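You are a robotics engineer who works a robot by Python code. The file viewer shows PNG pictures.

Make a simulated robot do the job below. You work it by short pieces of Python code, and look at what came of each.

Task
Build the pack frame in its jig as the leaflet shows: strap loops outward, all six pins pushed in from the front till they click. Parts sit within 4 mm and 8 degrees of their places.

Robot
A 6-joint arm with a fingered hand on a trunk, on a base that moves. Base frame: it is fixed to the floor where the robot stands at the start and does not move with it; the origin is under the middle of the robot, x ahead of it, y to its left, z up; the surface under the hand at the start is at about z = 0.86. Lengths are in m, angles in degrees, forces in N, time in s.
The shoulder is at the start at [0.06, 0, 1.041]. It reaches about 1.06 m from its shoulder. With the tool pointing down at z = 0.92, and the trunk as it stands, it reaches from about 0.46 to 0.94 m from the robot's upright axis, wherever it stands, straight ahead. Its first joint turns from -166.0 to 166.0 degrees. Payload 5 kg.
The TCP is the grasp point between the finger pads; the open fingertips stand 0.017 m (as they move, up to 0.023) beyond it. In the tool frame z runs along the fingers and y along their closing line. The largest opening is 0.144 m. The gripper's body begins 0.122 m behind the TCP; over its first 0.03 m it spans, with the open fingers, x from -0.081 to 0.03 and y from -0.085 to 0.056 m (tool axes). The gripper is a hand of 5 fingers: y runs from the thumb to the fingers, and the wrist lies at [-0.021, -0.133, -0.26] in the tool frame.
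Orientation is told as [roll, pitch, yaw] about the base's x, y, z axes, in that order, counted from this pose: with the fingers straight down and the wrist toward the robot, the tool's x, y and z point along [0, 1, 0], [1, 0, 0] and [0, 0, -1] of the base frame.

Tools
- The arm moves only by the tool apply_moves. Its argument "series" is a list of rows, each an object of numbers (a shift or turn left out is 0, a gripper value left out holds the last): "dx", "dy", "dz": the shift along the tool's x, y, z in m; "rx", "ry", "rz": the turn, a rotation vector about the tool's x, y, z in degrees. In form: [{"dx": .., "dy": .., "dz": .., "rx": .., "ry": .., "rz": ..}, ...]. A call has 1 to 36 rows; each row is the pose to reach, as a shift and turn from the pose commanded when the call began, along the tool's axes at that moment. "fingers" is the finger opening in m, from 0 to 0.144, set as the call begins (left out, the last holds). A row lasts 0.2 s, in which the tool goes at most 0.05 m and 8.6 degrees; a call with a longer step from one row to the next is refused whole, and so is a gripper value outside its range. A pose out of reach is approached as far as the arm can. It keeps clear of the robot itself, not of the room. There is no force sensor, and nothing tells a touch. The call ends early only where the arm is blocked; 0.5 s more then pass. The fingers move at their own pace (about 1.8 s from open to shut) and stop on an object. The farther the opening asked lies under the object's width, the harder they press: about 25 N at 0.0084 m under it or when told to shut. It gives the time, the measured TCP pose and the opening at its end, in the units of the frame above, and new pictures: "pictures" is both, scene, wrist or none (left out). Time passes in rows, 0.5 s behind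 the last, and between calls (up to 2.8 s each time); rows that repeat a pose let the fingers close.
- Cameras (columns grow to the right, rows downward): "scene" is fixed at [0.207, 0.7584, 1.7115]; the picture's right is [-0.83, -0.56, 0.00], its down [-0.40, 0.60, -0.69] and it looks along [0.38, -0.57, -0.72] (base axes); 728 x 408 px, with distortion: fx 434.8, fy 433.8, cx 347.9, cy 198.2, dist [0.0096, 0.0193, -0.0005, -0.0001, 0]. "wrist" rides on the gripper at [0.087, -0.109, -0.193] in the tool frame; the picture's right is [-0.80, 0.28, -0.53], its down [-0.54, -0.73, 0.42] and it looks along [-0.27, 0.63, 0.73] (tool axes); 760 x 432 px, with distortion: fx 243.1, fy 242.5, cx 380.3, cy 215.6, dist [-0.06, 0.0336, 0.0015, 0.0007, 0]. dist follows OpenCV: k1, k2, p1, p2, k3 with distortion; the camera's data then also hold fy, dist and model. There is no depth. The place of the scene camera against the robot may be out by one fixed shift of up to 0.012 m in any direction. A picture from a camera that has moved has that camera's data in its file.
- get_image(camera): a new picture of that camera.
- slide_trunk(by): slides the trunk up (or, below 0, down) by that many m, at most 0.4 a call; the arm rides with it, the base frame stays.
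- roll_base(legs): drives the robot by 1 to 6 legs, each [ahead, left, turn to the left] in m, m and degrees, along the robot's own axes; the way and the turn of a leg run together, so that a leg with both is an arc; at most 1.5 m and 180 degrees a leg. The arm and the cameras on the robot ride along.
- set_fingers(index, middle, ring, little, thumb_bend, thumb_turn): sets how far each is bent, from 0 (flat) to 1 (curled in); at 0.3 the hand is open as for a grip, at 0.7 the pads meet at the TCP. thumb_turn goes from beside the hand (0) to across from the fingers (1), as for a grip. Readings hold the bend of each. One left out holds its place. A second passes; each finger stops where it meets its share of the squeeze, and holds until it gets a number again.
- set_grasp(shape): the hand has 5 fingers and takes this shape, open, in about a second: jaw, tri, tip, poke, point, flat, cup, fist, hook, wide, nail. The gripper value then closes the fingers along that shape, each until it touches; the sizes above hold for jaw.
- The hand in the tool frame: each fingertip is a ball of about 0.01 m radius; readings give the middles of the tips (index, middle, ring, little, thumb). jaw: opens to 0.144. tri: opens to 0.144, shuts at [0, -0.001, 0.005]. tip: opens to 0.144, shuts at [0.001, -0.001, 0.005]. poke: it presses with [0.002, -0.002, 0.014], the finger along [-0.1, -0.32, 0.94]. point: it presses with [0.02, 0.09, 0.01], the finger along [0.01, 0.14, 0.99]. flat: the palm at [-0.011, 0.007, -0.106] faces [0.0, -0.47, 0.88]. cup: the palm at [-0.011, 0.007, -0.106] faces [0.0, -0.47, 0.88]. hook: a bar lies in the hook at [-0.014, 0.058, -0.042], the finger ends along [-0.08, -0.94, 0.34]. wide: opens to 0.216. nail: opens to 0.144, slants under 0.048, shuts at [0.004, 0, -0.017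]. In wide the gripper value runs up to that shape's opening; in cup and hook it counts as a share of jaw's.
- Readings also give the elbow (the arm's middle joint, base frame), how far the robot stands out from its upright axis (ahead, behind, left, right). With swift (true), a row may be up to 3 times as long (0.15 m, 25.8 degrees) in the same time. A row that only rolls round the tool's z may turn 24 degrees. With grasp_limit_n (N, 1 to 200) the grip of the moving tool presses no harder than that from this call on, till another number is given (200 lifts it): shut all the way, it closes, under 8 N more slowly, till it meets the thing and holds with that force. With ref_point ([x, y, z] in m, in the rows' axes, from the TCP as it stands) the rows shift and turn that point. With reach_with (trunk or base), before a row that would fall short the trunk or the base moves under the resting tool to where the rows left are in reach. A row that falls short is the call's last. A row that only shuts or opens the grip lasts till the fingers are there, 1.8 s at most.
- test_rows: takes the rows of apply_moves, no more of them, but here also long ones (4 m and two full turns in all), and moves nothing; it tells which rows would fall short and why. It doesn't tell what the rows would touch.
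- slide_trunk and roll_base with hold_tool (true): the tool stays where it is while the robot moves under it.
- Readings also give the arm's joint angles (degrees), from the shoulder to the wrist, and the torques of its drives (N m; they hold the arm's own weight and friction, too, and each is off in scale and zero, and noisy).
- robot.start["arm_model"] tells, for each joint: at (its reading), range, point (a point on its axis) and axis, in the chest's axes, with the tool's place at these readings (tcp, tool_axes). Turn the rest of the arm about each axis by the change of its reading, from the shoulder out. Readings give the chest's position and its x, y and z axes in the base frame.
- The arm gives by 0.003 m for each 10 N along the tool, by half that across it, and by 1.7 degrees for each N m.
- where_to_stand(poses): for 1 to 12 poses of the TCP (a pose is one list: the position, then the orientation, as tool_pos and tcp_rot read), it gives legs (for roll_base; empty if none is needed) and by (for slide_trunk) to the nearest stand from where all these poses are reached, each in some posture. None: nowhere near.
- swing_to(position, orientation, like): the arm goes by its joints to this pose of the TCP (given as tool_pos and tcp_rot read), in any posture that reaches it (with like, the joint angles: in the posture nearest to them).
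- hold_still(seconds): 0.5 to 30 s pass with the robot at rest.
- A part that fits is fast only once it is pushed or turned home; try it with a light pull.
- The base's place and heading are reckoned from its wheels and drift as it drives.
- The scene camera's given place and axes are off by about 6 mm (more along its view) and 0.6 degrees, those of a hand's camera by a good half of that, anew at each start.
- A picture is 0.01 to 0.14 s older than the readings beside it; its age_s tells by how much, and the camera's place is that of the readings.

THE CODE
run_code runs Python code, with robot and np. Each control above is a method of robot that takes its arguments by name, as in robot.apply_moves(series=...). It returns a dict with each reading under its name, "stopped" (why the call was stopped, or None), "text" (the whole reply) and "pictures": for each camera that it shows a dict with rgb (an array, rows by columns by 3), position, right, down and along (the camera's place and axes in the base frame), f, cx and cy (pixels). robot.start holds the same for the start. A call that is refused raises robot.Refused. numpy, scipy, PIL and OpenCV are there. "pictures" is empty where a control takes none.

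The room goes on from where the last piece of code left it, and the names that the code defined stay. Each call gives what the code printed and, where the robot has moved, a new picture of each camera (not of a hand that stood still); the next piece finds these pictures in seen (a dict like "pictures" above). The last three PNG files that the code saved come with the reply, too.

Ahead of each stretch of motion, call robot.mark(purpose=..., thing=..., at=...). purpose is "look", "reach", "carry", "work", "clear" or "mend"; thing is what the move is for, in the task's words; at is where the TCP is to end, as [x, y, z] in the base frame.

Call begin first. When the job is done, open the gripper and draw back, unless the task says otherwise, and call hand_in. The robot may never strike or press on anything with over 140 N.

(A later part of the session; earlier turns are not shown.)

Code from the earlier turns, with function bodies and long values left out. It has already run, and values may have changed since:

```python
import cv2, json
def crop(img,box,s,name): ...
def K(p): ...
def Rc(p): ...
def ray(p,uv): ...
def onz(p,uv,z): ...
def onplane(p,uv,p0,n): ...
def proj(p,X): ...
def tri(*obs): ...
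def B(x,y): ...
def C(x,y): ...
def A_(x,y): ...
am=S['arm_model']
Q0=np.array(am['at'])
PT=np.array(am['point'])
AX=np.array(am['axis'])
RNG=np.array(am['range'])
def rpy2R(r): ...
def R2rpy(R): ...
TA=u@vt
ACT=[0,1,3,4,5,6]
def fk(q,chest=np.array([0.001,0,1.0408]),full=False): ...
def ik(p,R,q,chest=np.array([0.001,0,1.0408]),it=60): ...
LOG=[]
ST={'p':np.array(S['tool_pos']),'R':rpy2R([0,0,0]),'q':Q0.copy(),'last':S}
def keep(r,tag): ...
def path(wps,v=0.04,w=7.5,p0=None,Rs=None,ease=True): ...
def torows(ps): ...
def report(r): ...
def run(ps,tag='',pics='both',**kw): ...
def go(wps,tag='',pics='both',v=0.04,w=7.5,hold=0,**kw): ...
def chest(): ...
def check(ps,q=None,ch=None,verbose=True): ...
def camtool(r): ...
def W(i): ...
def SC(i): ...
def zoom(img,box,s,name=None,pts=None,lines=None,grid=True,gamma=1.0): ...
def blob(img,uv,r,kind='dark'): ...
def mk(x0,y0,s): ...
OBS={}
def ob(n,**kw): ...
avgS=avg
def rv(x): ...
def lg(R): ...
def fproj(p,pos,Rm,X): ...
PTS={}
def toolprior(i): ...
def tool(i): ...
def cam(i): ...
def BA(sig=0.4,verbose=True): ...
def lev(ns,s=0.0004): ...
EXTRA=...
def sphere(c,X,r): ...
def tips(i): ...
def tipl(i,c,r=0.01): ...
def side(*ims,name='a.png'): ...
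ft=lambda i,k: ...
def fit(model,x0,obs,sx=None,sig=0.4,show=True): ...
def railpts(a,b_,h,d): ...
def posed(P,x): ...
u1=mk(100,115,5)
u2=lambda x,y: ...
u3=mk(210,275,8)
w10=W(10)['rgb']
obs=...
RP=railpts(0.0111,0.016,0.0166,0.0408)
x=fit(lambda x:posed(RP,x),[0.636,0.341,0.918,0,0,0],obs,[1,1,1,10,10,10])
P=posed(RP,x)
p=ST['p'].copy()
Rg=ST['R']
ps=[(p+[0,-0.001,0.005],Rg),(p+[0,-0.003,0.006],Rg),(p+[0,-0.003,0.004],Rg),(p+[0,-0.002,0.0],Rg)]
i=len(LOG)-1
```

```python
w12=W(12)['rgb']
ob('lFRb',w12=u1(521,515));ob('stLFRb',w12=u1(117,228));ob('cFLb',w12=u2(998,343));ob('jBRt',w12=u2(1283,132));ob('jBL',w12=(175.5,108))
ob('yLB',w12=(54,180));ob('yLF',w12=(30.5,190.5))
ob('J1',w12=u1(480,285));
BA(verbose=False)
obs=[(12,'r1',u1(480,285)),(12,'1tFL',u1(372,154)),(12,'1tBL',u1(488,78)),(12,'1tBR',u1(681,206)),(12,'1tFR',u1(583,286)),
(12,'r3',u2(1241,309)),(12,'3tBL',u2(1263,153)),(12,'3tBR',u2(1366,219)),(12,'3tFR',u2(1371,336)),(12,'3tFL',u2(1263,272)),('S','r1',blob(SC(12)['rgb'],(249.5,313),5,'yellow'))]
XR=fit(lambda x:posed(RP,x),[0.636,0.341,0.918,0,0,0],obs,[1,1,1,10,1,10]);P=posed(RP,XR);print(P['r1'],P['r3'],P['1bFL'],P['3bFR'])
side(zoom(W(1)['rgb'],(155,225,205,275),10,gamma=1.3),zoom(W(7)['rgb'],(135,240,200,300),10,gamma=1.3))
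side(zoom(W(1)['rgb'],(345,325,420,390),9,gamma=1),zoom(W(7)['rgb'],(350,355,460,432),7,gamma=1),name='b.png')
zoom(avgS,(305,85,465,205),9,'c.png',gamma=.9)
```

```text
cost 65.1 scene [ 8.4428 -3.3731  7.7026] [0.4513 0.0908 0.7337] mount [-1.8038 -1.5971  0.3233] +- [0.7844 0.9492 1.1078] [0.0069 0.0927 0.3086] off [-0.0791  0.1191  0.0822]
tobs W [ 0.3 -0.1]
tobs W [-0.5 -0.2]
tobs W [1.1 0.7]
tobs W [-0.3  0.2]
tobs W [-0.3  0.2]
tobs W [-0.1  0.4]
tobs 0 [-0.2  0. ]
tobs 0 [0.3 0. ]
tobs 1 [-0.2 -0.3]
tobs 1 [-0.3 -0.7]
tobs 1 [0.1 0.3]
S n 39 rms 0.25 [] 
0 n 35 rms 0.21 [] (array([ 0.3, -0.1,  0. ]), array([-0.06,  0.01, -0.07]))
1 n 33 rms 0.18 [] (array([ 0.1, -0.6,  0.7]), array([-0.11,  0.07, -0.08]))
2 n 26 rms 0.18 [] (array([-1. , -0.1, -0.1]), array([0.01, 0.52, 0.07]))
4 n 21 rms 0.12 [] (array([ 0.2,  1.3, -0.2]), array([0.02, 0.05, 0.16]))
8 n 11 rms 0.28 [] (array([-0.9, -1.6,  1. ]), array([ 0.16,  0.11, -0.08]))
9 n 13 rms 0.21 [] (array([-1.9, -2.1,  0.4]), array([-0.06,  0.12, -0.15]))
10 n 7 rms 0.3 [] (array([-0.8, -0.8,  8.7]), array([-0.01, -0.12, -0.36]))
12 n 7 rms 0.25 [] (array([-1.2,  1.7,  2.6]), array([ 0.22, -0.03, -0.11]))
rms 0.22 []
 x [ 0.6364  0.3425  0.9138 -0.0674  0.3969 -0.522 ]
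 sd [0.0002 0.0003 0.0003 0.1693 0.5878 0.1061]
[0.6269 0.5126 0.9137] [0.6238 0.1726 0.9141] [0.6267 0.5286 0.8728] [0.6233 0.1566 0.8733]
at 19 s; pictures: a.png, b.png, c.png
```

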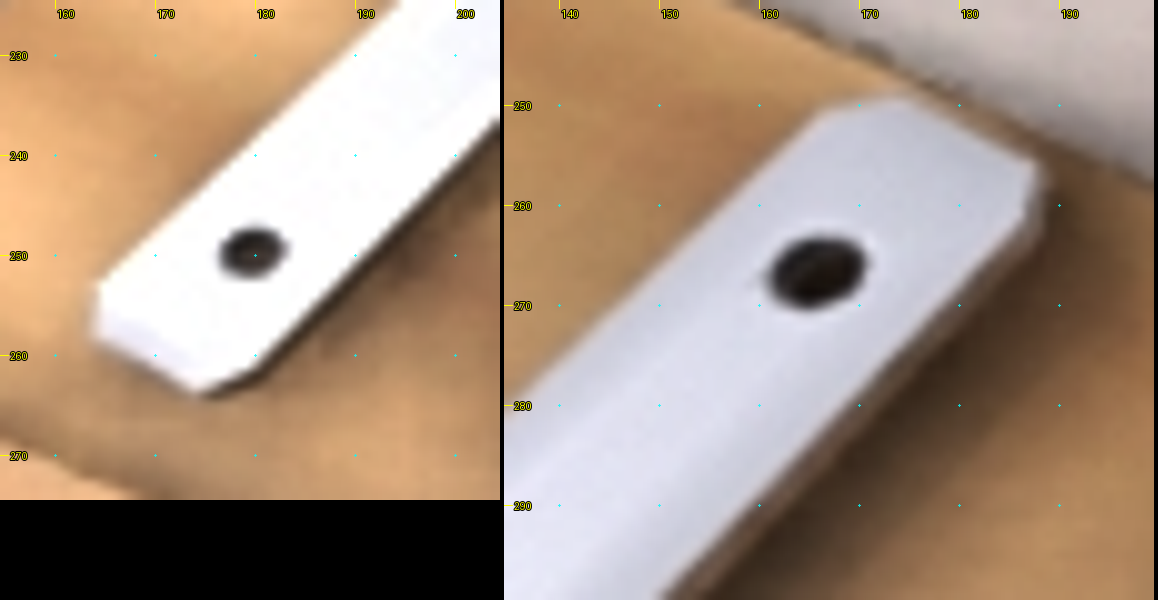

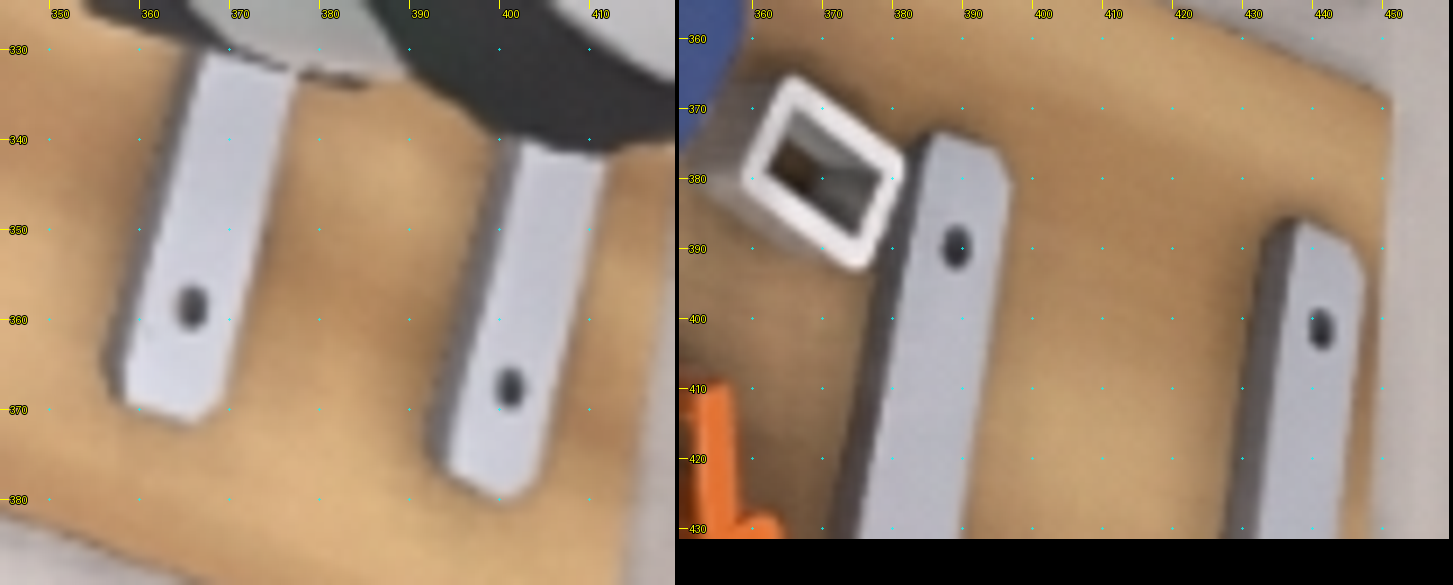

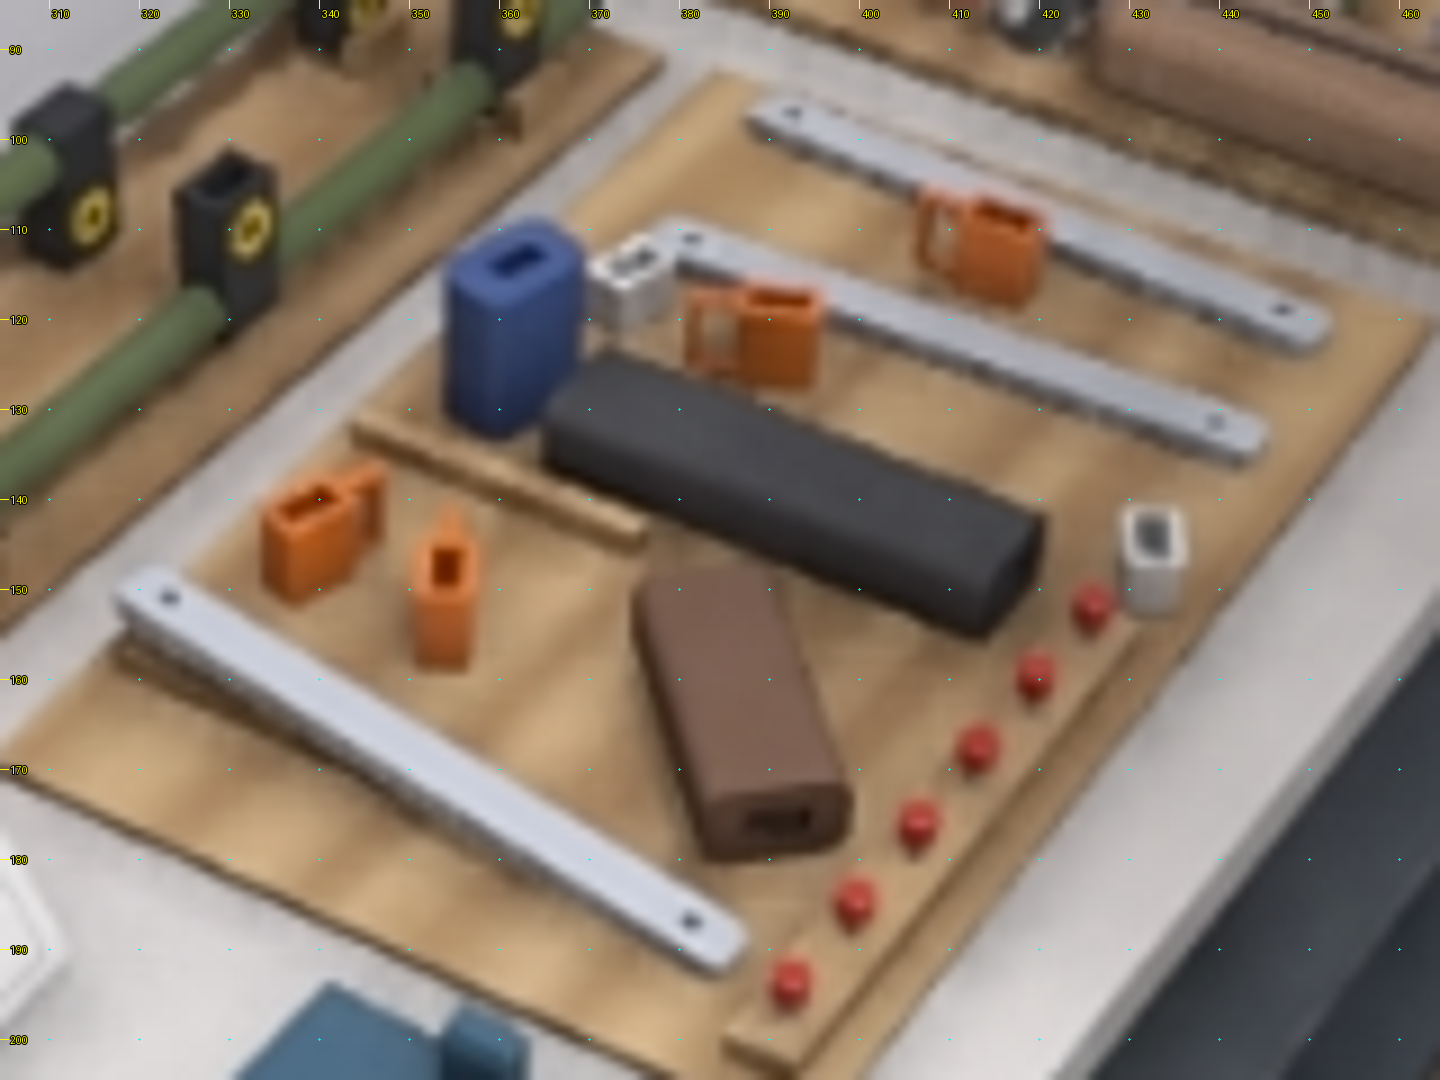

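```python
w7=W(7)['rgb'];v1=mk(155,225,10);v2=lambda x,y:mk(135,240,10)(x-504,y);v3=mk(345,325,9);v4=lambda x,y:mk(350,355,7)(x-679,y);v5=mk(305,85,9)
ob('sA2',w7=blob(w7,v2(817,273),8));ob('sB2',w7=blob(w7,v4(956,247),4),S=v5(692,239));ob('sC2',w7=blob(w7,v4(1321,330),4),S=v5(793,113))
ob('sB1',S=v5(1216,423));ob('sC1',S=v5(1282,310))
g7=mk(100,130,3.5)
ob('or1',w7=g7(438,617));ob('blue',w7=g7(833,785));ob('wh2',w7=v4(823,173));ob('trayBL',w7=g7(82,336));ob('rackFL',w7=g7(153,225));ob('rT2',w7=blob(w7,g7(899,350),8,'yellow'));ob('t1BR',w7=g7(630,53));ob('trayBR',w7=v4(1393,98),S=v5(718,72))
EXTRA+=[lev(['sB1','sB2','sC1','sC2']),lev(['trayBR','trayBL'],0.001)]
BA(verbose=False)
for n in ['sA1','sA2','sB1','sB2','sC1','sC2','trayBR','trayBL','trayFL','trayFR','or1','or2','or3','or4','wh1','wh2','blue']: print(n,PTS[n])
for s in 'ABC': print(s,np.linalg.norm(PTS[f's{s}1']-PTS[f's{s}2']))
def frame(a,b_):
    e=(b_-a)/np.linalg.norm(b_-a);y=np.cross([0,0,1],e);y/=np.linalg.norm(y);return np.c_[e,y,np.cross(e,y)]
FA=frame(PTS['sA1'],PTS['sA2'])
for n,v,u,o in [('nL',1,v1(98,287),'sA1'),('nR',1,v1(258,368),'sA1'),('eL',1,v1(92,333),'sA1'),('eR',1,v1(200,398),'sA1'),('fL',7,v2(820,110),'sA2'),('fR',7,v2(1022,215),'sA2'),('feL',7,v2(900,96),'sA2'),('feR',7,v2(1040,162),'sA2'),('edgeL',7,v2(520,385),'sA2'),('edgeR',7,v2(680,578),'sA2'),('h1',7,v2(767,285),'sA2'),('h2',7,v2(867,260),'sA2')]:
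    print(n,FA.T@(onplane(cam(v),u,PTS[o],FA[:,2])-PTS[o]))
FB=frame(PTS['sB1'],PTS['sB2'])
tl=onplane(cam(7),v4(868,480),PTS['sB2'],FB[:,2]);print(FB.T@(tl-PTS['sB2']),FB.T@(onplane(cam(7),v4(968,480),PTS['sB2'],FB[:,2])-PTS['sB2']),FB.T@(onplane(cam(7),v4(843,480),tl,FB[:,1])-PTS['sB2']))
FC=frame(PTS['sC1'],PTS['sC2'])
tl=onplane(cam(7),v4(1265,470),PTS['sC2'],FC[:,2]);print(FC.T@(tl-PTS['sC2']),FC.T@(onplane(cam(7),v4(1343,470),PTS['sC2'],FC[:,2])-PTS['sC2']),FC.T@(onplane(cam(7),v4(1227,470),tl,FC[:,1])-PTS['sC2']))
def Ry(a): return rv([0,np.radians(a),0])
def Rz(a): return rv([0,0,np.radians(a)])
def Rx(a): return rv([np.radians(a),0,0])
for yaw in(90,-90):
  for pk,py in(((0.68,0.014,0.886),0.1725),((0.65,-0.29,0.878),0.3425),((0.66,-0.37,0.878),0.5125)):
    Rp=rpy2R([0,0,yaw]);Ri=Ry(-90)@Rp
    print(yaw,pk);qs,es=check(path([(np.array(pk)+[0,0,.1],rpy2R([0,0,yaw])),(pk,Rp)]))
    qs,es=check(path([(np.array(pk)+[0,0,.15],Rp),([0.62,py,1.06],Ri),([0.63,py,0.98],Ri)],p0=np.array(pk),Rs=Rp),q=qs[-1]);print(qs.min(0).round(),qs.max(0).round())
```

```text
cost 76.9 scene [ 8.5126 -3.0277  7.2605] [0.4225 0.0894 0.7312] mount [-1.8234 -1.5977  0.4131] +- [0.7798 0.9333 1.0987] [0.0003 0.0884 0.3025] off [-0.1305  0.1722  0.1244]
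tobs W [ 0.3 -0.1]
tobs W [-0.5 -0.2]
tobs W [1.1 0.7]
tobs W [-0.3  0.2]
tobs W [-0.2  0.2]
tobs W [-0.   0.4]
tobs 0 [-0.2  0. ]
tobs 0 [0.3 0. ]
tobs 1 [-0.2 -0.2]
tobs 1 [-0.3 -0.7]
tobs 1 [0.1 0.3]
S n 44 rms 0.25 [] 
0 n 35 rms 0.21 [] (array([ 0.3, -0.1,  0. ]), array([-0.06,  0.01, -0.07]))
1 n 35 rms 0.18 [] (array([ 0.1, -0.5,  0.7]), array([-0.1 ,  0.06, -0.07]))
2 n 26 rms 0.16 [] (array([-1.1, -0.1, -0.1]), array([0.02, 0.5 , 0.06]))
4 n 21 rms 0.2 [] (array([ 0.1,  1.3, -0.1]), array([0.04, 0.04, 0.15]))
7 n 11 rms 0.35 [] (array([ 0.9, -0.3,  0.3]), array([-0.06, -0.04, -0.17]))
8 n 11 rms 0.28 [] (array([-0.9, -1.6,  1.1]), array([ 0.16,  0.12, -0.08]))
9 n 13 rms 0.21 [] (array([-1.9, -2.1,  0.4]), array([-0.06,  0.12, -0.15]))
10 n 7 rms 0.3 [] (array([-0.8, -0.8,  8.7]), array([-0.01, -0.12, -0.36]))
12 n 7 rms 0.25 [] (array([-1.2,  1.7,  2.6]), array([ 0.22, -0.03, -0.11]))
sA1 [0.6166 0.0178 0.8755]
sA2 [0.8206 0.0066 0.8973]
sB1 [ 0.5942 -0.2928  0.8751]
sB2 [ 0.7998 -0.2805  0.8751]
sC1 [ 0.6039 -0.3629  0.8751]
sC2 [ 0.8099 -0.3707  0.8751]
trayBR [ 0.8595 -0.3976  0.8627]
trayBL [0.8459 0.0712 0.8632]
trayFL [0.548  0.0633 0.8622]
trayFR [ 0.5614 -0.4057  0.8627]
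or1 [ 0.8116 -0.057   0.8973]
or2 [ 0.7563 -0.056   0.8983]
or3 [ 0.74   -0.2407  0.8976]
or4 [ 0.6999 -0.3289  0.8977]
wh1 [ 0.5785 -0.2105  0.8891]
wh2 [ 0.8018 -0.2417  0.889 ]
blue [ 0.8075 -0.1753  0.9273]
A 0.20549069029286715
B 0.20599720114634287
C 0.20615972952680586
nL [-0.0119  0.0099  0.    ]
nR [-0.0113 -0.0107  0.    ]
eL [-0.0167  0.0064 -0.    ]
eR [-0.0174 -0.0083 -0.    ]
fL [ 0.0122  0.0099 -0.    ]
fR [ 0.0124 -0.0098 -0.    ]
feL [ 0.0165  0.0058 -0.    ]
feR [ 0.0172 -0.0076  0.    ]
edgeL [-0.0174  0.0104 -0.    ]
edgeR [-0.0252 -0.0101 -0.    ]
h1 [-0.0025  0.0021 -0.    ]
h2 [ 0.003  -0.0025 -0.    ]
[-0.0351  0.01    0.    ] [-0.0319 -0.0103  0.    ] [-0.0364  0.01   -0.0077]
[-0.0253  0.0101 -0.    ] [-0.0202 -0.0097 -0.    ] [-0.0271  0.0101 -0.0103]
90 (0.68, 0.014, 0.886)
n 16 maxerr 0.0 maxstep [ 5.  4.  0.  7. 19. 10. 27.] end [  11.   41.    0.   73.   10.   92. -140.]
n 19 maxerr 0.5272 maxstep [ 3.  7.  0. 11. 15. 11.  9.] end [  -7.    2.    0.  144.  125.   72. -172.]
[  -8.  -10.    0.   62.    1.   44. -172.] [  11.   40.    0.  144.  126.  109. -139.]
90 (0.65, -0.29, 0.878)
n 20 maxerr 0.074 maxstep [ 6. 14.  0. 25. 19. 25. 27.] end [  35.   63.    0.   36.  -15.  128. -170.]
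n 23 maxerr 0.5862 maxstep [ 7. 14.  0. 23. 19. 22.  7.] end [ -32.    8.    0.  133.  158.   60. -172.]
[ -33.   -8.    0.   11.  -38.   36. -172.] [  35.   69.    0.  135.  161.  162. -164.]
90 (0.66, -0.37, 0.878)
n 22 maxerr 0.0642 maxstep [ 6. 12.  0. 22. 18. 20. 26.] end [  39.   69.    0.   27.  -15.  130. -167.]
n 29 maxerr 0.5041 maxstep [ 8. 17.  0. 30. 21. 26.  7.] end [ -58.   15.    0.  109.  164.    3. -172.]
[ -58.   -5.    0.   15.  -27.    2. -172.] [  39.   67.    0.  129.  164.  153. -165.]
-90 (0.68, 0.014, 0.886)
n 16 maxerr 0.0 maxstep [2. 2. 0. 4. 3. 5. 5.] end [-14.  35.   0.  83. -64.  90.  91.]
n 19 maxerr 0.2225 maxstep [ 3.  6.  0.  8.  8.  8. 13.] end [ -44.   32.    0.  124. -131.  105.  172.]
[ -45.    6.    0.   73. -131.   75.   74.] [-14.  34.   0. 126. -64. 107. 172.]
-90 (0.65, -0.29, 0.878)
n 20 maxerr 0.0 maxstep [4. 3. 0. 5. 2. 4. 5.] end [ 16.  32.   0.  90. -62.  66.  81.]
n 23 maxerr 0.1253 maxstep [ 6.  6.  0.  8.  6.  7. 12.] end [ -57.   46.    0.   97. -124.  113.  172.]
[ -57.   -0.    0.   80. -124.   63.   64.] [ 16.  46.   0. 123. -61. 114. 172.]
-90 (0.66, -0.37, 0.878)
n 22 maxerr 0.0 maxstep [4. 4. 0. 6. 2. 4. 5.] end [ 22.  38.   0.  81. -60.  64.  74.]
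n 29 maxerr 0.0086 maxstep [ 6.  7.  0. 11.  5.  5.  9.] end [ -64.   68.    0.   53. -127.  124.  168.]
[ -65.    1.    0.   53. -128.   63.   57.] [ 22.  68.   0. 118. -58. 125. 172.]
at 19 s; pictures: none, as the robot has not moved
```

```python
def rvf(a,th):
    c,s=np.cos(th),np.sin(th);x,y,z=a;C=1-c
    return np.array([[c+x*x*C,x*y*C-z*s,x*z*C+y*s],[y*x*C+z*s,c+y*y*C,y*z*C-x*s],[z*x*C-y*s,z*y*C+x*s,c+z*z*C]])
AXn=np.array([a/max(np.linalg.norm(a),1e-9) for a in AX]);TCP0=np.array(am['tcp']);CH0=np.array([0.001,0,1.0408])
def fk(q,chest=CH0,full=False):
    R=np.eye(3);t=np.zeros(3);pts=[];axs=[]
    for i in ACT:
        pts.append(R@PT[i]+t+chest);axs.append(R@AXn[i])
        Ri=rvf(AXn[i],np.radians(q[i]-Q0[i]));t=R@(PT[i]-Ri@PT[i])+t;R=R@Ri
    p=R@TCP0+t+chest
    return (p,R@TA,np.array(pts),np.array(axs)) if full else (p,R@TA)
def ik(p,R,q,chest=CH0,it=60,clip=True):
    q=np.array(q,float)
    for _ in range(it):
        pp,RR,pts,axs=fk(q,chest,True)
        e=np.r_[p-pp,0.3*cv2.Rodrigues(R@RR.T)[0].ravel()]
        if np.linalg.norm(e)<1e-5:break
        J=np.r_[np.cross(axs,pp-pts).T,0.3*axs.T]
        dq=np.linalg.solve(J.T@J+1e-5*np.eye(6),J.T@e)
        dq*=min(1,0.4/np.abs(dq).max())
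        q[ACT]+=np.degrees(dq)
        if clip:q=np.clip(q,RNG[:,0],RNG[:,1])
    return q,np.linalg.norm(e)
def allik(p,R,ch=CH0,n=40,seed=0):
    rg=np.random.default_rng(seed);out=[];p=np.array(p,float)
    for _ in range(n):
        q=np.array([-np.degrees(np.arctan2(p[1]-ch[1],p[0]-ch[0])),20,0,90,*rg.uniform(-170,170,3)])
        q,e=ik(p,R,q,ch,40,False);q=(q+180)%360-180
        if e<1e-4 and q[3]>0 and abs(q[0])<120 and not any(np.abs(q-o).max()<1 for o in out): out.append(q)
    return sorted(out,key=lambda q:q[5])
def shq(qs): return ' | '.join(str(q[ACT].round().astype(int))+('' if np.all(q>=RNG[:,0]-1e-3) and np.all(q<=RNG[:,1]+1e-3) else 'X') for q in qs)
for yaw in(90,-90):
    print('yaw',yaw);Rp=rpy2R([0,0,yaw]);Ri=Ry(-90)@Rp
    for pk in((0.70,0.014,0.886),(0.65,-0.29,0.878),(0.66,-0.37,0.878)): print(' pick',pk,shq(allik(pk,Rp)))
    for py in(0.1725,0.3425,0.5125):
        for z in(0.98,1.04): print(' ins',py,z,shq(allik([0.63,py,z],Ri)))
print(ST['q'])
```

```text
yaw 90
 pick (0.7, 0.014, 0.886) [  10   45   67 -115  -94   97] | [  10   45   68    9   94 -140]
 pick (0.65, -0.29, 0.878) [  35   63   37 -104 -127  101] | [  35   63   37  -15  127 -169]
 pick (0.66, -0.37, 0.878) 
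 ins 0.1725 0.98 [ -7  15 144  -6 -86 -55] | [ -7  15 144 124  86  76]
 ins 0.1725 1.04 [ -7   4 144 -13 -74 -52] | [ -7   4 144 125  74  86]
 ins 0.3425 0.98 [-34  21 134  18 -77 -67] | [-34  21 134 155  77  70]
 ins 0.3425 1.04 [-34  12 134  14 -66 -70] | [-34  12 134 159  66  74]
 ins 0.5125 0.98 [-51  33 113  35 -66 -81] | [-51  33 113 179  66  63]X
 ins 0.5125 1.04 [-51  26 113  34 -58 -86] | [ -51   26  113 -177   58   62]X
yaw -90
 pick (0.7, 0.014, 0.886) [-13  38  78 170 -92 -36]X | [-13  38  78 -64  92  89]
 pick (0.65, -0.29, 0.878) [ 15  32  90 154 -66 -63] | [ 15  32  90 -62  66  81]
 pick (0.66, -0.37, 0.878) [ 22  37  81 154 -64 -71] | [ 22  37  81 -60  64  74]
 ins 0.1725 0.98 [ -45   33  122  115 -105   98] | [ -45   33  122 -130  105 -147]
 ins 0.1725 1.04 [ -45   25  123  115 -103   91] | [ -45   25  123 -129  103 -154]
 ins 0.3425 0.98 [ -57   46   95  130 -113   89] | [ -57   46   95 -124  113 -165]
 ins 0.3425 1.04 [ -57   40   97  130 -113   84] | [ -57   40   97 -124  113 -171]
 ins 0.5125 0.98 [ -64   68   52  139 -124   75] | [ -64   68   52 -127  124  168]
 ins 0.5125 1.04 [ -64   63   54  139 -125   71] | [ -64   63   54 -128  125  164]
[-36.3  22.5   0.   97.6 -50.5  41.   53.8]
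at 19 s; pictures: none, as the robot has not moved
```

```python
def stayframe(s):
    F_=frame(PTS[f's{s}1'],PTS[f's{s}2']);c=(PTS[f's{s}1']+PTS[f's{s}2'])/2
    Rp=np.c_[F_[:,0],-F_[:,1],-F_[:,2]]
    return c,F_,Rp
cA,FA,RpA=stayframe('A');gA=cA-0.015*FA[:,0]-0.0005*FA[:,2];print(gA,R2rpy(RpA))
robot.mark(purpose='clear',thing='lower rail',at=[0.636,0.343,1.0])
p=ST['p']+[0,0.002,0.002]
go([(p,ST['R'])],'open',pics='none',fingers=0.046)
wps=[(p+[0,0,0.05],ST['R'],0.025),([0.64,0.25,1.01],rpy2R([0,0,-25]))]
check(path(wps+[(gA+[0,0,0.06],RpA)]))
r=go(wps,'railfree')
robot.mark(purpose='reach',thing='first stay',at=gA.tolist())
r=go([([0.68,0.08,0.99],rpy2R([0,0,-70])),(gA+[0,0,0.055],RpA)],'overA',fingers=0.042)
zoom(W(len(LOG)-2)['rgb'],(100,100,500,400),3.5,'a.png',gamma=.7)
zoom(W(len(LOG)-1)['rgb'],(100,100,560,432),3.2,'b.png',gamma=.8)
```

```text
[0.7037 0.013  0.8844] [  6.0911   0.     -93.1442]
#13 t=19.9 stop=None pos=[0.6372, 0.3432, 0.9205] rot=[-0.9, -0.4, 0.0] err_mm=[-0.6 -0.4  0.5] err_deg=[ 0.1  -0.    0.05] open=0.0209 q=[-36.4, 22.6, 0.0, 97.3, -50.5, 41.2, 53.6] tq=[-0.2, -26.41, 0.52, -16.09, -1.27, -1.49, -0.19] chest=[0.0001, 0.0017, 1.0409]
n 16 maxerr 0.0 maxstep [2. 3. 0. 3. 3. 5. 5.] end [-14.  33.   0.  79. -66.  93.  92.]
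#14 t=21.9 stop=None pos=[0.6386, 0.2496, 1.0113] rot=[0.1, -0.1, -24.9] err_mm=[-1.4 -0.4  1.3] err_deg=[ 0.05 -0.13  0.1 ] open=0.0452 q=[-32.6, 15.0, 0.0, 94.3, -55.9, 64.7, 58.1] tq=[-0.25, -24.51, 0.31, -16.32, -1.9, -1.07, -0.09] chest=[0.0001, 0.0016, 1.041]
#15 t=25.2 stop=None pos=[0.7044, 0.0124, 0.9393] rot=[6.1, -0.2, -93.0] err_mm=[ 0.7 -0.6 -0.1] err_deg=[-0.2   0.    0.14] open=0.0421 q=[-13.9, 32.9, 0.0, 79.5, -65.8, 92.6, 93.2] tq=[-0.51, -30.25, 0.38, -14.5, -2.31, -0.19, -0.01] chest=[0.0012, 0.0002, 1.0401]
at 25 s; pictures: scene, wrist, a.png, b.png
```

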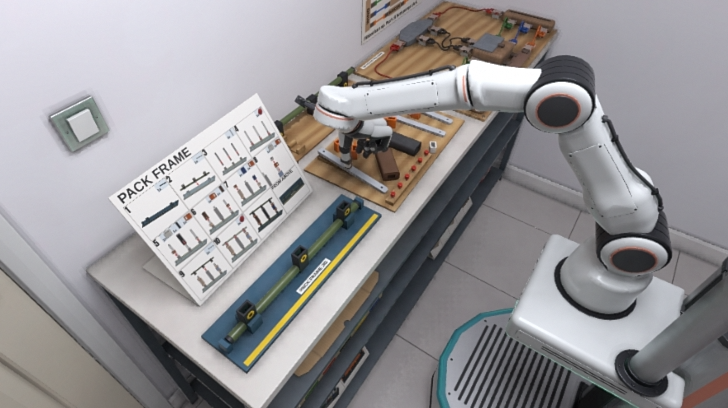

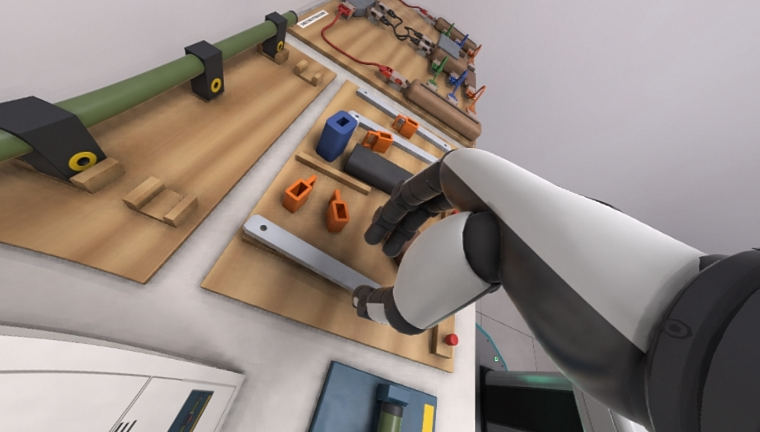

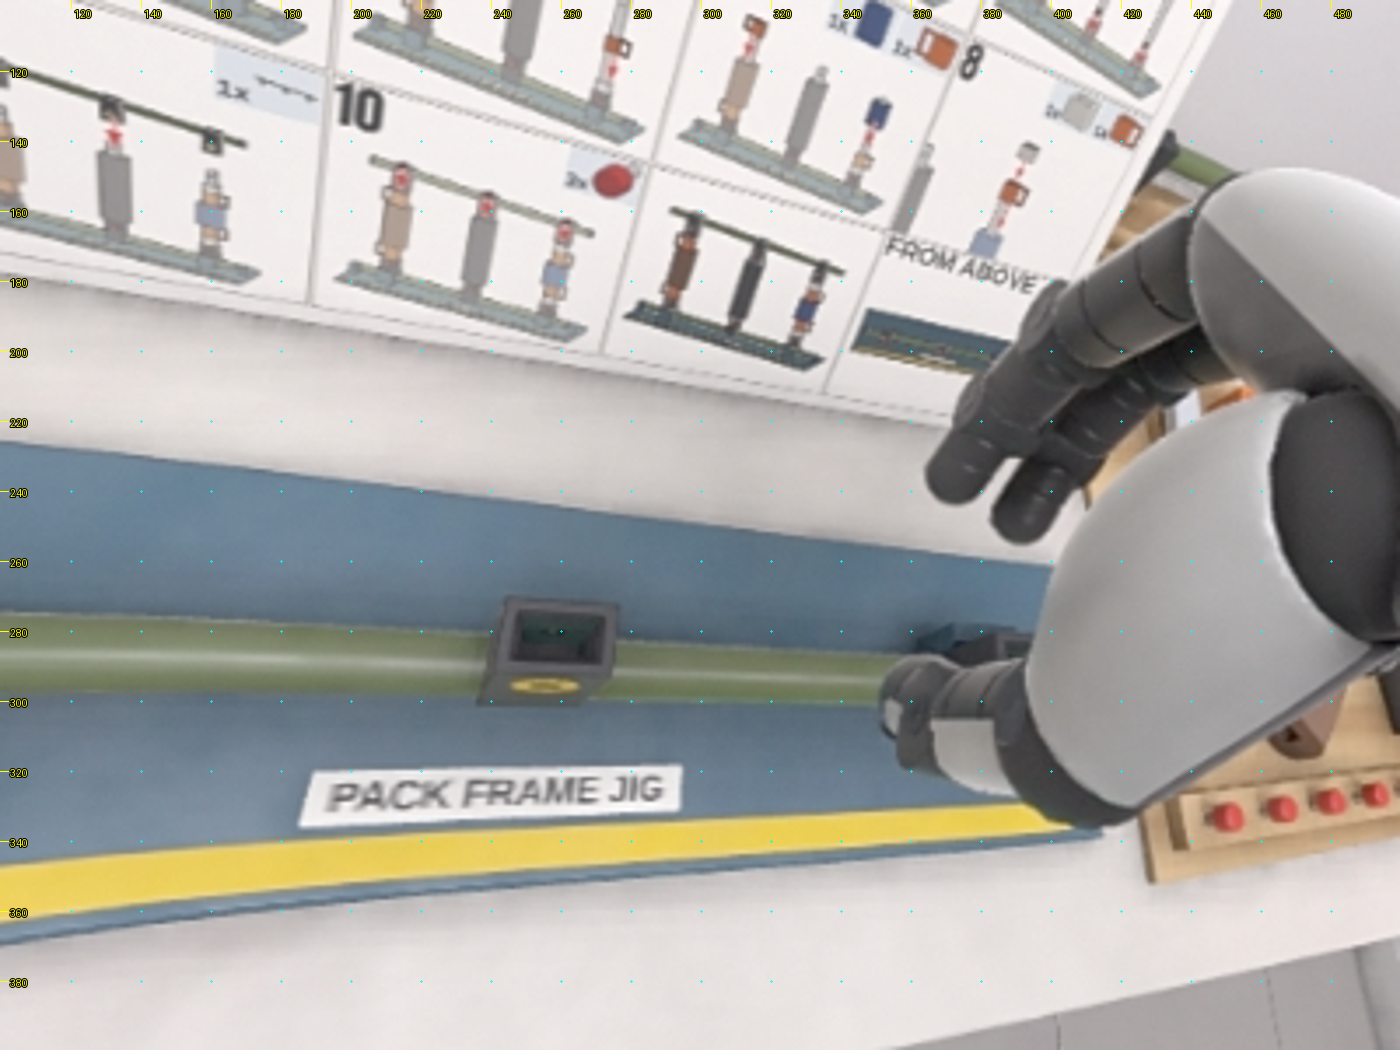

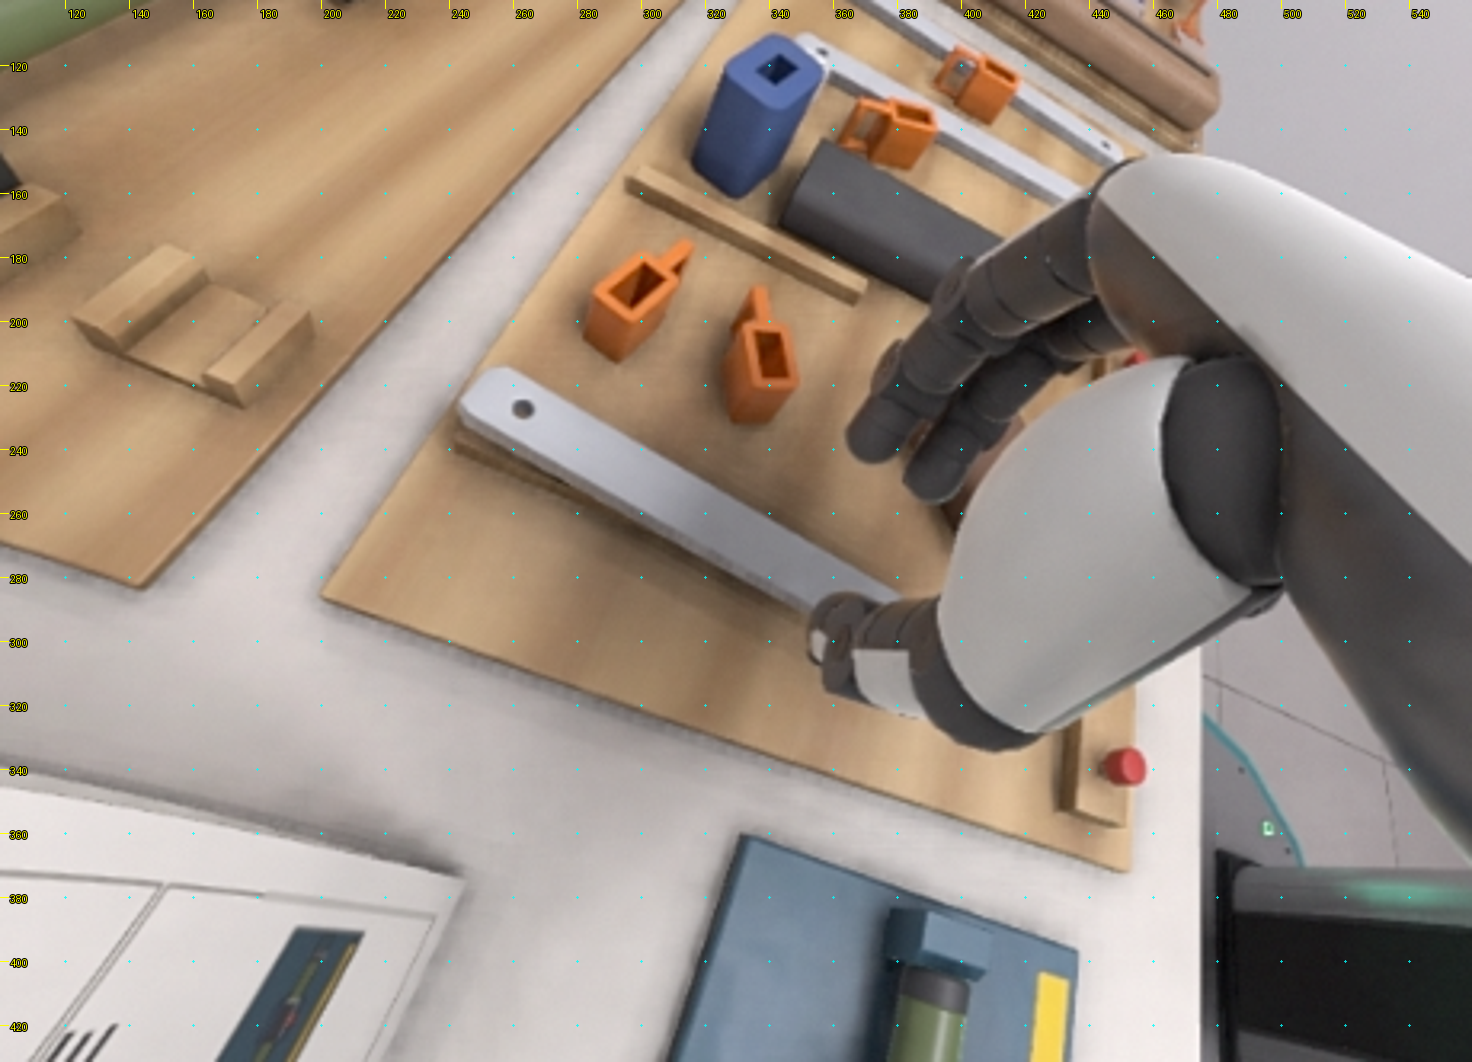

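```python
g14=mk(100,100,3.5);g15=mk(100,100,3.2);w14=W(14)['rgb'];w15=W(15)['rgb']
ob('labLB',w14=g14(313,771));ob('labLF',w14=g14(299,827));ob('labRB',w14=g14(682,765));ob('labRF',w14=g14(681,811));ob('trayFL',w14=g14(1150,881))
ob('J2',w14=blob(w14,g14(545,686),12,'yellow'),S=blob(SC(15)['rgb'],(304,258),5,'yellow'))
ob('sA2',w15=blob(w15,g15(523,409),5));ob('trayBL',w15=g15(322,595));ob('trayFL',w15=g15(1131,871));ob('rackFL',w15=g15(143,587));ob('or1',w15=g15(636,286));ob('or2',w15=g15(770,354));ob('or3',w15=g15(915,114));ob('or4',w15=g15(1001,70));ob('blue',w15=g15(778,70))
ob('sB2',w15=blob(w15,g15(823,52),2));ob('sC1',w15=blob(w15,g15(1106,145),2));ob('jBRt',w15=g15(742,835));ob('yRB',w15=g15(1039,971));ob('yRF',w15=g15(1068,977));ob('rT2',w15=blob(w15,(215.5,85),9,'yellow'));ob('sC2',w15=blob(w15,(365.5,92.5),2))
ob('rT3',w15=blob(w15,(281,45),5,'yellow'),S=blob(SC(15)['rgb'],(345.5,85),3,'yellow'))
for l in LOG[13:]: l['contact']=True
BA(verbose=False)
for n in ['sA1','sA2','sB1','sB2','sC1','sC2','J2','trayBL','trayFL','cFRb','lFRb','rT2']: print(n,PTS[n])
```

```text
cost 105.6 scene [ 9.1092 -1.9036  7.624 ] [0.3649 0.1769 0.7073] mount [-1.1619 -2.5706 -0.8997] +- [0.5342 0.6094 0.7581] [0.0651 0.089  0.3116] off [-0.1662  0.119   0.0487]
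tobs W [ 0.5 -0.3]
tobs W [-0.4 -0.4]
tobs W [ 1.5 -0.1]
tobs W [-0.1  0.2]
tobs W [-0.2  0.2]
tobs W [-0.1  0.3]
tobs 0 [-0.4  0.1]
tobs 0 [0.  0.2]
tobs 1 [-0.4 -0.2]
tobs 1 [-0.6 -0.6]
tobs 1 [-0.1  0.4]
S n 46 rms 0.25 [] 
0 n 35 rms 0.22 [] (array([ 0.3, -0.2,  0.1]), array([-0.06, -0.01, -0.06]))
1 n 35 rms 0.22 [] (array([ 0.1, -0.6,  0.6]), array([-0.1 ,  0.05, -0.07]))
2 n 26 rms 0.15 [] (array([-1.1, -0.1, -0.1]), array([0.01, 0.5 , 0.08]))
4 n 21 rms 0.24 [] (array([-0. ,  1.4, -0.4]), array([0.03, 0.05, 0.17]))
7 n 11 rms 0.33 [] (array([ 0.8, -0.4,  0.1]), array([-0.08, -0.03, -0.18]))
8 n 11 rms 0.26 [] (array([-0.9, -1.8,  1. ]), array([ 0.16,  0.11, -0.08]))
9 n 13 rms 0.23 [] (array([-2. , -2.3,  0.3]), array([-0.07,  0.12, -0.15]))
10 n 7 rms 0.26 [] (array([-0.7, -0.9,  8.5]), array([-0.01, -0.12, -0.32]))
12 n 7 rms 0.25 [] (array([-1.1,  1.6,  2.4]), array([ 0.21, -0.03, -0.08]))
14 n 6 rms 0.44 [('trayFL', [1.3, 0.3])] (array([-1.7,  0.2,  3. ]), array([-0.09, -0.02,  0.03]))
15 n 17 rms 0.4 [('trayFL', [-1.3, 0.2]), ('jBRt', [1.2, 0.4])] (array([ 1.2, -0.9, -0.2]), array([-0.18, -0.08,  0.01]))
sA1 [0.6152 0.0184 0.8767]
sA2 [0.8191 0.0072 0.8984]
sB1 [ 0.5928 -0.2923  0.8762]
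sB2 [ 0.7982 -0.2798  0.8763]
sC1 [ 0.6026 -0.3624  0.8762]
sC2 [ 0.8081 -0.37    0.8763]
J2 [0.6243 0.343  0.9136]
trayBL [0.8442 0.0717 0.8643]
trayFL [0.5465 0.0639 0.8636]
cFRb [0.612  0.158  0.8668]
lFRb [0.6147 0.4981 0.8676]
rT2 [ 0.9739 -0.1531  0.8909]
at 25 s; pictures: none, as the robot has not moved
```

```python
cA,FA,RpA=stayframe('A');gA=cA-0.015*FA[:,0]+0.0005*FA[:,2];print(gA,R2rpy(RpA))
def grip(f,tag='grip',pics='none',**kw):
    a=dict(kw)
    if pics!='none':a['pictures']=pics
    r=robot.apply_moves(series=[{'dx':0.0}],fingers=f,**a);keep(r,tag);report(r);print('   tips',r['fingertips'][0],r['fingertips'][1],r['fingertips'][4]);return r
go([(gA+[0,0,0.012],RpA,0.025),(gA,RpA,0.01)],'downA',pics='none')
r=grip(0.0,pics='wrist')
robot.mark(purpose='carry',thing='first stay',at=[0.63,0.1725,1.09])
r=go([(gA+[0,0,0.03],RpA,0.015),([0.66,0.03,1.06],RpA)],'liftA');print(r['fingertips'])
side(zoom(W(len(LOG)-2)['rgb'],(200,150,440,330),3,gamma=.9),zoom(W(len(LOG)-1)['rgb'],(200,150,440,330),3,gamma=.9))
```

```text
[0.7022 0.0136 0.8865] [  6.0444   0.     -93.1362]
#16 t=26.5 stop=None pos=[0.7016, 0.0136, 0.8875] rot=[6.1, -0.2, -93.0] err_mm=[-0.6  0.   1. ] err_deg=[-0.2  -0.04  0.14] open=0.0421 q=[-14.0, 35.5, 0.0, 83.0, -64.3, 86.6, 99.7] tq=[-0.35, -29.73, 0.53, -14.43, -2.04, 0.07, -0.15] chest=[0.0012, 0.0002, 1.0401]
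#17 t=28.0 stop=None pos=[0.7016, 0.0137, 0.8872] rot=[6.1, -0.2, -93.0] err_mm=[-0.6  0.1  0.7] err_deg=[-0.2  -0.04  0.14] open=0.0166 q=[-14.0, 35.5, 0.0, 83.0, -64.3, 86.6, 99.6] tq=[-0.27, -29.65, 0.7, -14.41, -2.18, -0.04, -0.11] chest=[0.0012, 0.0002, 1.04]
   tips [0.0133, 0.0172, 0.0051] [-0.0115, 0.0157, 0.0057] [0.0005, -0.0191, 0.0038]
#18 t=30.5 stop=None pos=[0.6592, 0.0292, 1.0597] rot=[6.1, -0.2, -93.0] err_mm=[-0.8 -0.8 -0.3] err_deg=[-0.2  -0.04  0.14] open=0.0151 q=[-16.5, 22.0, 0.0, 78.5, -71.0, 107.5, 81.3] tq=[-0.17, -26.05, 0.74, -14.51, -2.4, -0.83, -0.07] chest=[0.001, 0.0002, 1.04]
[[0.0129, 0.0152, 0.0045], [-0.0125, 0.0159, 0.0048], [-0.0366, -0.0061, -0.0931], [-0.0529, -0.0078, -0.1003], [-0.0004, -0.0195, 0.0044]]
at 30 s; pictures: scene, wrist, a.png
```

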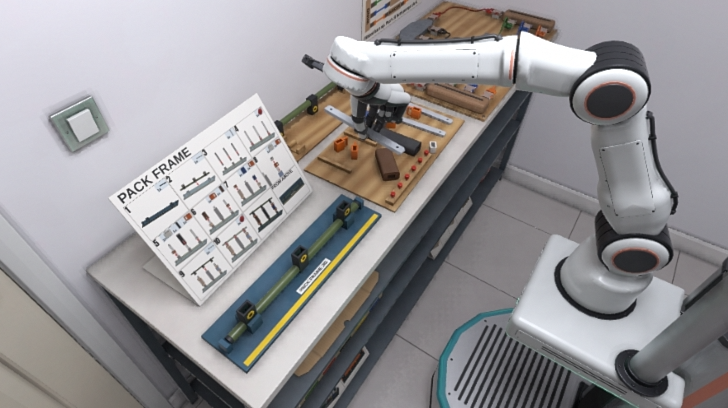

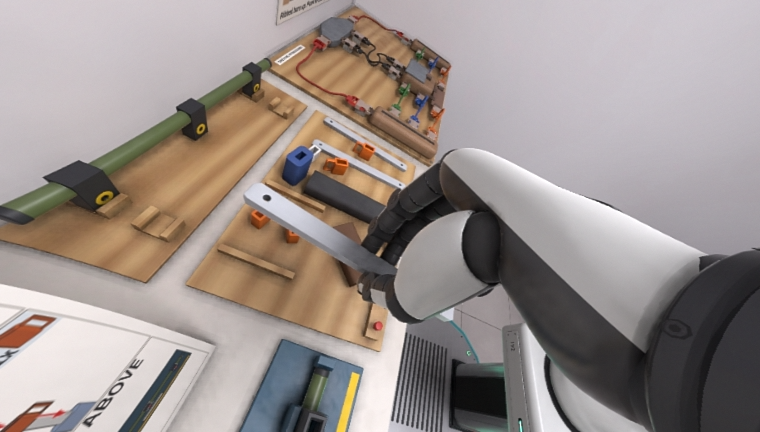

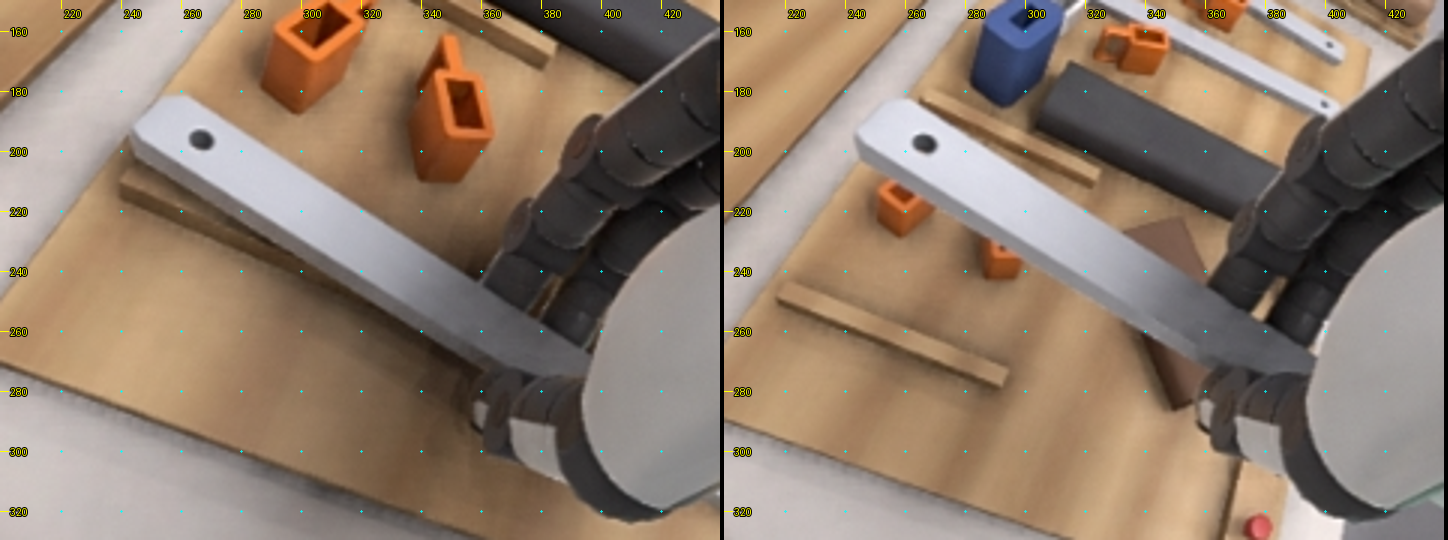

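```python
JR=Rz(-0.52);JC=np.array([0.6355,0.3431,0.9148])
def sock(k,z=0): return JC+JR@np.array([0,{'L':.17,'M':0,'R':-.17}[k],z])
RI=JR@Ry(-90)@rpy2R([0,0,90]);print(RI,R2rpy(RI))
HAND=np.array([[0,0,0.015],[0.02,0.05,-0.1],[-0.07,0.05,-0.1],[-0.08,-0.02,-0.1],[0.03,-0.07,-0.1],[0.105,-0.125,-0.2],[-0.021,-0.133,-0.26]])
def simswing(q0,q1,extra=(),n=11,show=True):
    out=[]
    for s in np.linspace(0,1,n):
        p,R=fk(q0+(q1-q0)*s,chest());E=p+np.array(extra).reshape(-1,3)@R.T;Hh=p+HAND@R.T
        out.append((p,R))
        if show:print(round(s,1),p.round(3),'z',R[:,2].round(2),'held',' '.join(str(e.round(3)) for e in E),'hand minz %.3f maxx %.3f'%(Hh[:,2].min(),Hh[:,0].max()))
    return out
pre=sock('L',0)+[-0.02,0,0.2]
qs=allik(pre,RI);print(shq(qs))
simswing(ST['q'],qs[0],[[0.135,0,0.005],[-0.105,0,0.005]]);
cS=cam('S')
for n,u in dict(TL=A_(45,588),TR=A_(785,65)).items():
    print(n,[onz(cS,u,z).round(3) for z in(1.1,1.15,1.2)])
print(tri((cam(9),(600.5,138)),(cam(12),(638,123)),(cS,A_(785,65))),onz(cS,A_(497,1130),0.861))
```

```text
[[-0.      0.0091  1.    ]
 [ 0.      1.     -0.0091]
 [-1.      0.     -0.    ]] [-90.    -0.    89.48]
[-52  17 112  37 -49 -95] | [ -52   17  112 -169   49   59]X
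0.0 [0.658 0.028 1.061] z [ 0.11 -0.01 -0.99] held [0.792 0.021 1.071] [0.554 0.034 1.045] hand minz 1.046 maxx 0.747
0.1 [0.66  0.104 1.027] z [-0.07  0.06 -1.  ] held [0.781 0.165 1.017] [0.566 0.058 1.025] hand minz 1.012 maxx 0.713
0.2 [0.654 0.179 0.999] z [-0.18  0.04 -0.98] held [0.729 0.29  0.984] [0.594 0.093 1.002] hand minz 0.984 maxx 0.723
0.3 [0.645 0.251 0.979] z [-0.18 -0.04 -0.98] held [0.661 0.385 0.967] [0.632 0.147 0.981] hand minz 0.965 maxx 0.715
0.4 [0.638 0.32  0.968] z [-0.07 -0.09 -0.99] held [0.597 0.448 0.955] [0.669 0.219 0.97 ] hand minz 0.954 maxx 0.713
0.5 [0.633 0.384 0.968] z [ 0.13 -0.09 -0.99] held [0.551 0.488 0.943] [0.698 0.302 0.978] hand minz 0.953 maxx 0.702
0.6 [0.631 0.44  0.978] z [ 0.36 -0.04 -0.93] held [0.53  0.516 0.93 ] [0.713 0.381 1.007] hand minz 0.964 maxx 0.675
0.7 [0.631 0.485 1.   ] z [ 0.6   0.03 -0.8 ] held [0.534 0.537 0.922] [0.712 0.445 1.054] hand minz 0.989 maxx 0.640
0.8 [0.631 0.514 1.033] z [ 0.81  0.07 -0.58] held [0.557 0.548 0.925] [0.696 0.488 1.111] hand minz 1.024 maxx 0.643
0.9 [0.628 0.523 1.072] z [ 0.95  0.05 -0.31] held [0.591 0.542 0.944] [0.665 0.508 1.169] hand minz 1.016 maxx 0.642
1.0 [0.617 0.513 1.114] z [ 1.   -0.01 -0.  ] held [0.622 0.513 0.979] [0.622 0.513 1.219] hand minz 1.009 maxx 0.632
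TL [array([0.933, 0.54 , 1.1  ]), array([0.875, 0.558, 1.15 ]), array([0.817, 0.575, 1.2  ])]
TR [array([0.946, 0.106, 1.1  ]), array([0.887, 0.159, 1.15 ]), array([0.828, 0.211, 1.2  ])]
(array([0.9188, 0.1303, 1.1231]), [array([-1.2,  0.1]), array([ 1.4, -0. ]), array([-0.1, -0.1])]) [0.7599 0.5451 0.861 ]
at 30 s; pictures: none, as the robot has not moved
```

```python
def swing(p,R,like,tag='swing',pics=True):
    r=robot.swing_to(position=[float(a) for a in p],orientation=[float(a) for a in R2rpy(R)],like=[float(a) for a in like])
    ST['p'],ST['R']=np.array(p,float),R.copy();keep(r,tag);LOG[-1]['contact']=True;report(r)
    if r['stopped']:print(r['text'])
    if pics: snap()
    return r
def snap():
    r=LOG[-1]['r'];r['pictures']=dict(r.get('pictures') or {})
    for c in('wrist','scene'): r['pictures'][c]=robot.get_image(camera=c)['pictures'][c]
_keep=keep
def keep(r,tag):
    _keep(r,tag);LOG[-1]['contact']=True;return r
pre=sock('L',0)+[-0.012,0,0.235]
qs=allik(pre,RI);print(shq(qs))
r=swing(pre,RI,qs[0])
```

```text
[-52  15 110  37 -44 -99] | [ -52   15  110 -166   44   58]X
Traceback (most recent call last):
  File "code28", line 16, in <module>
    r=swing(pre,RI,qs[0])
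  File "code28", line 3, in swing
    r=robot.swing_to(position=[float(a) for a in p],orientation=[float(a) for a in R2rpy(R)],like=[float(a) for a in like])
Refused: it found no way there; nothing moved
at 30 s; pictures: scene, wrist
```

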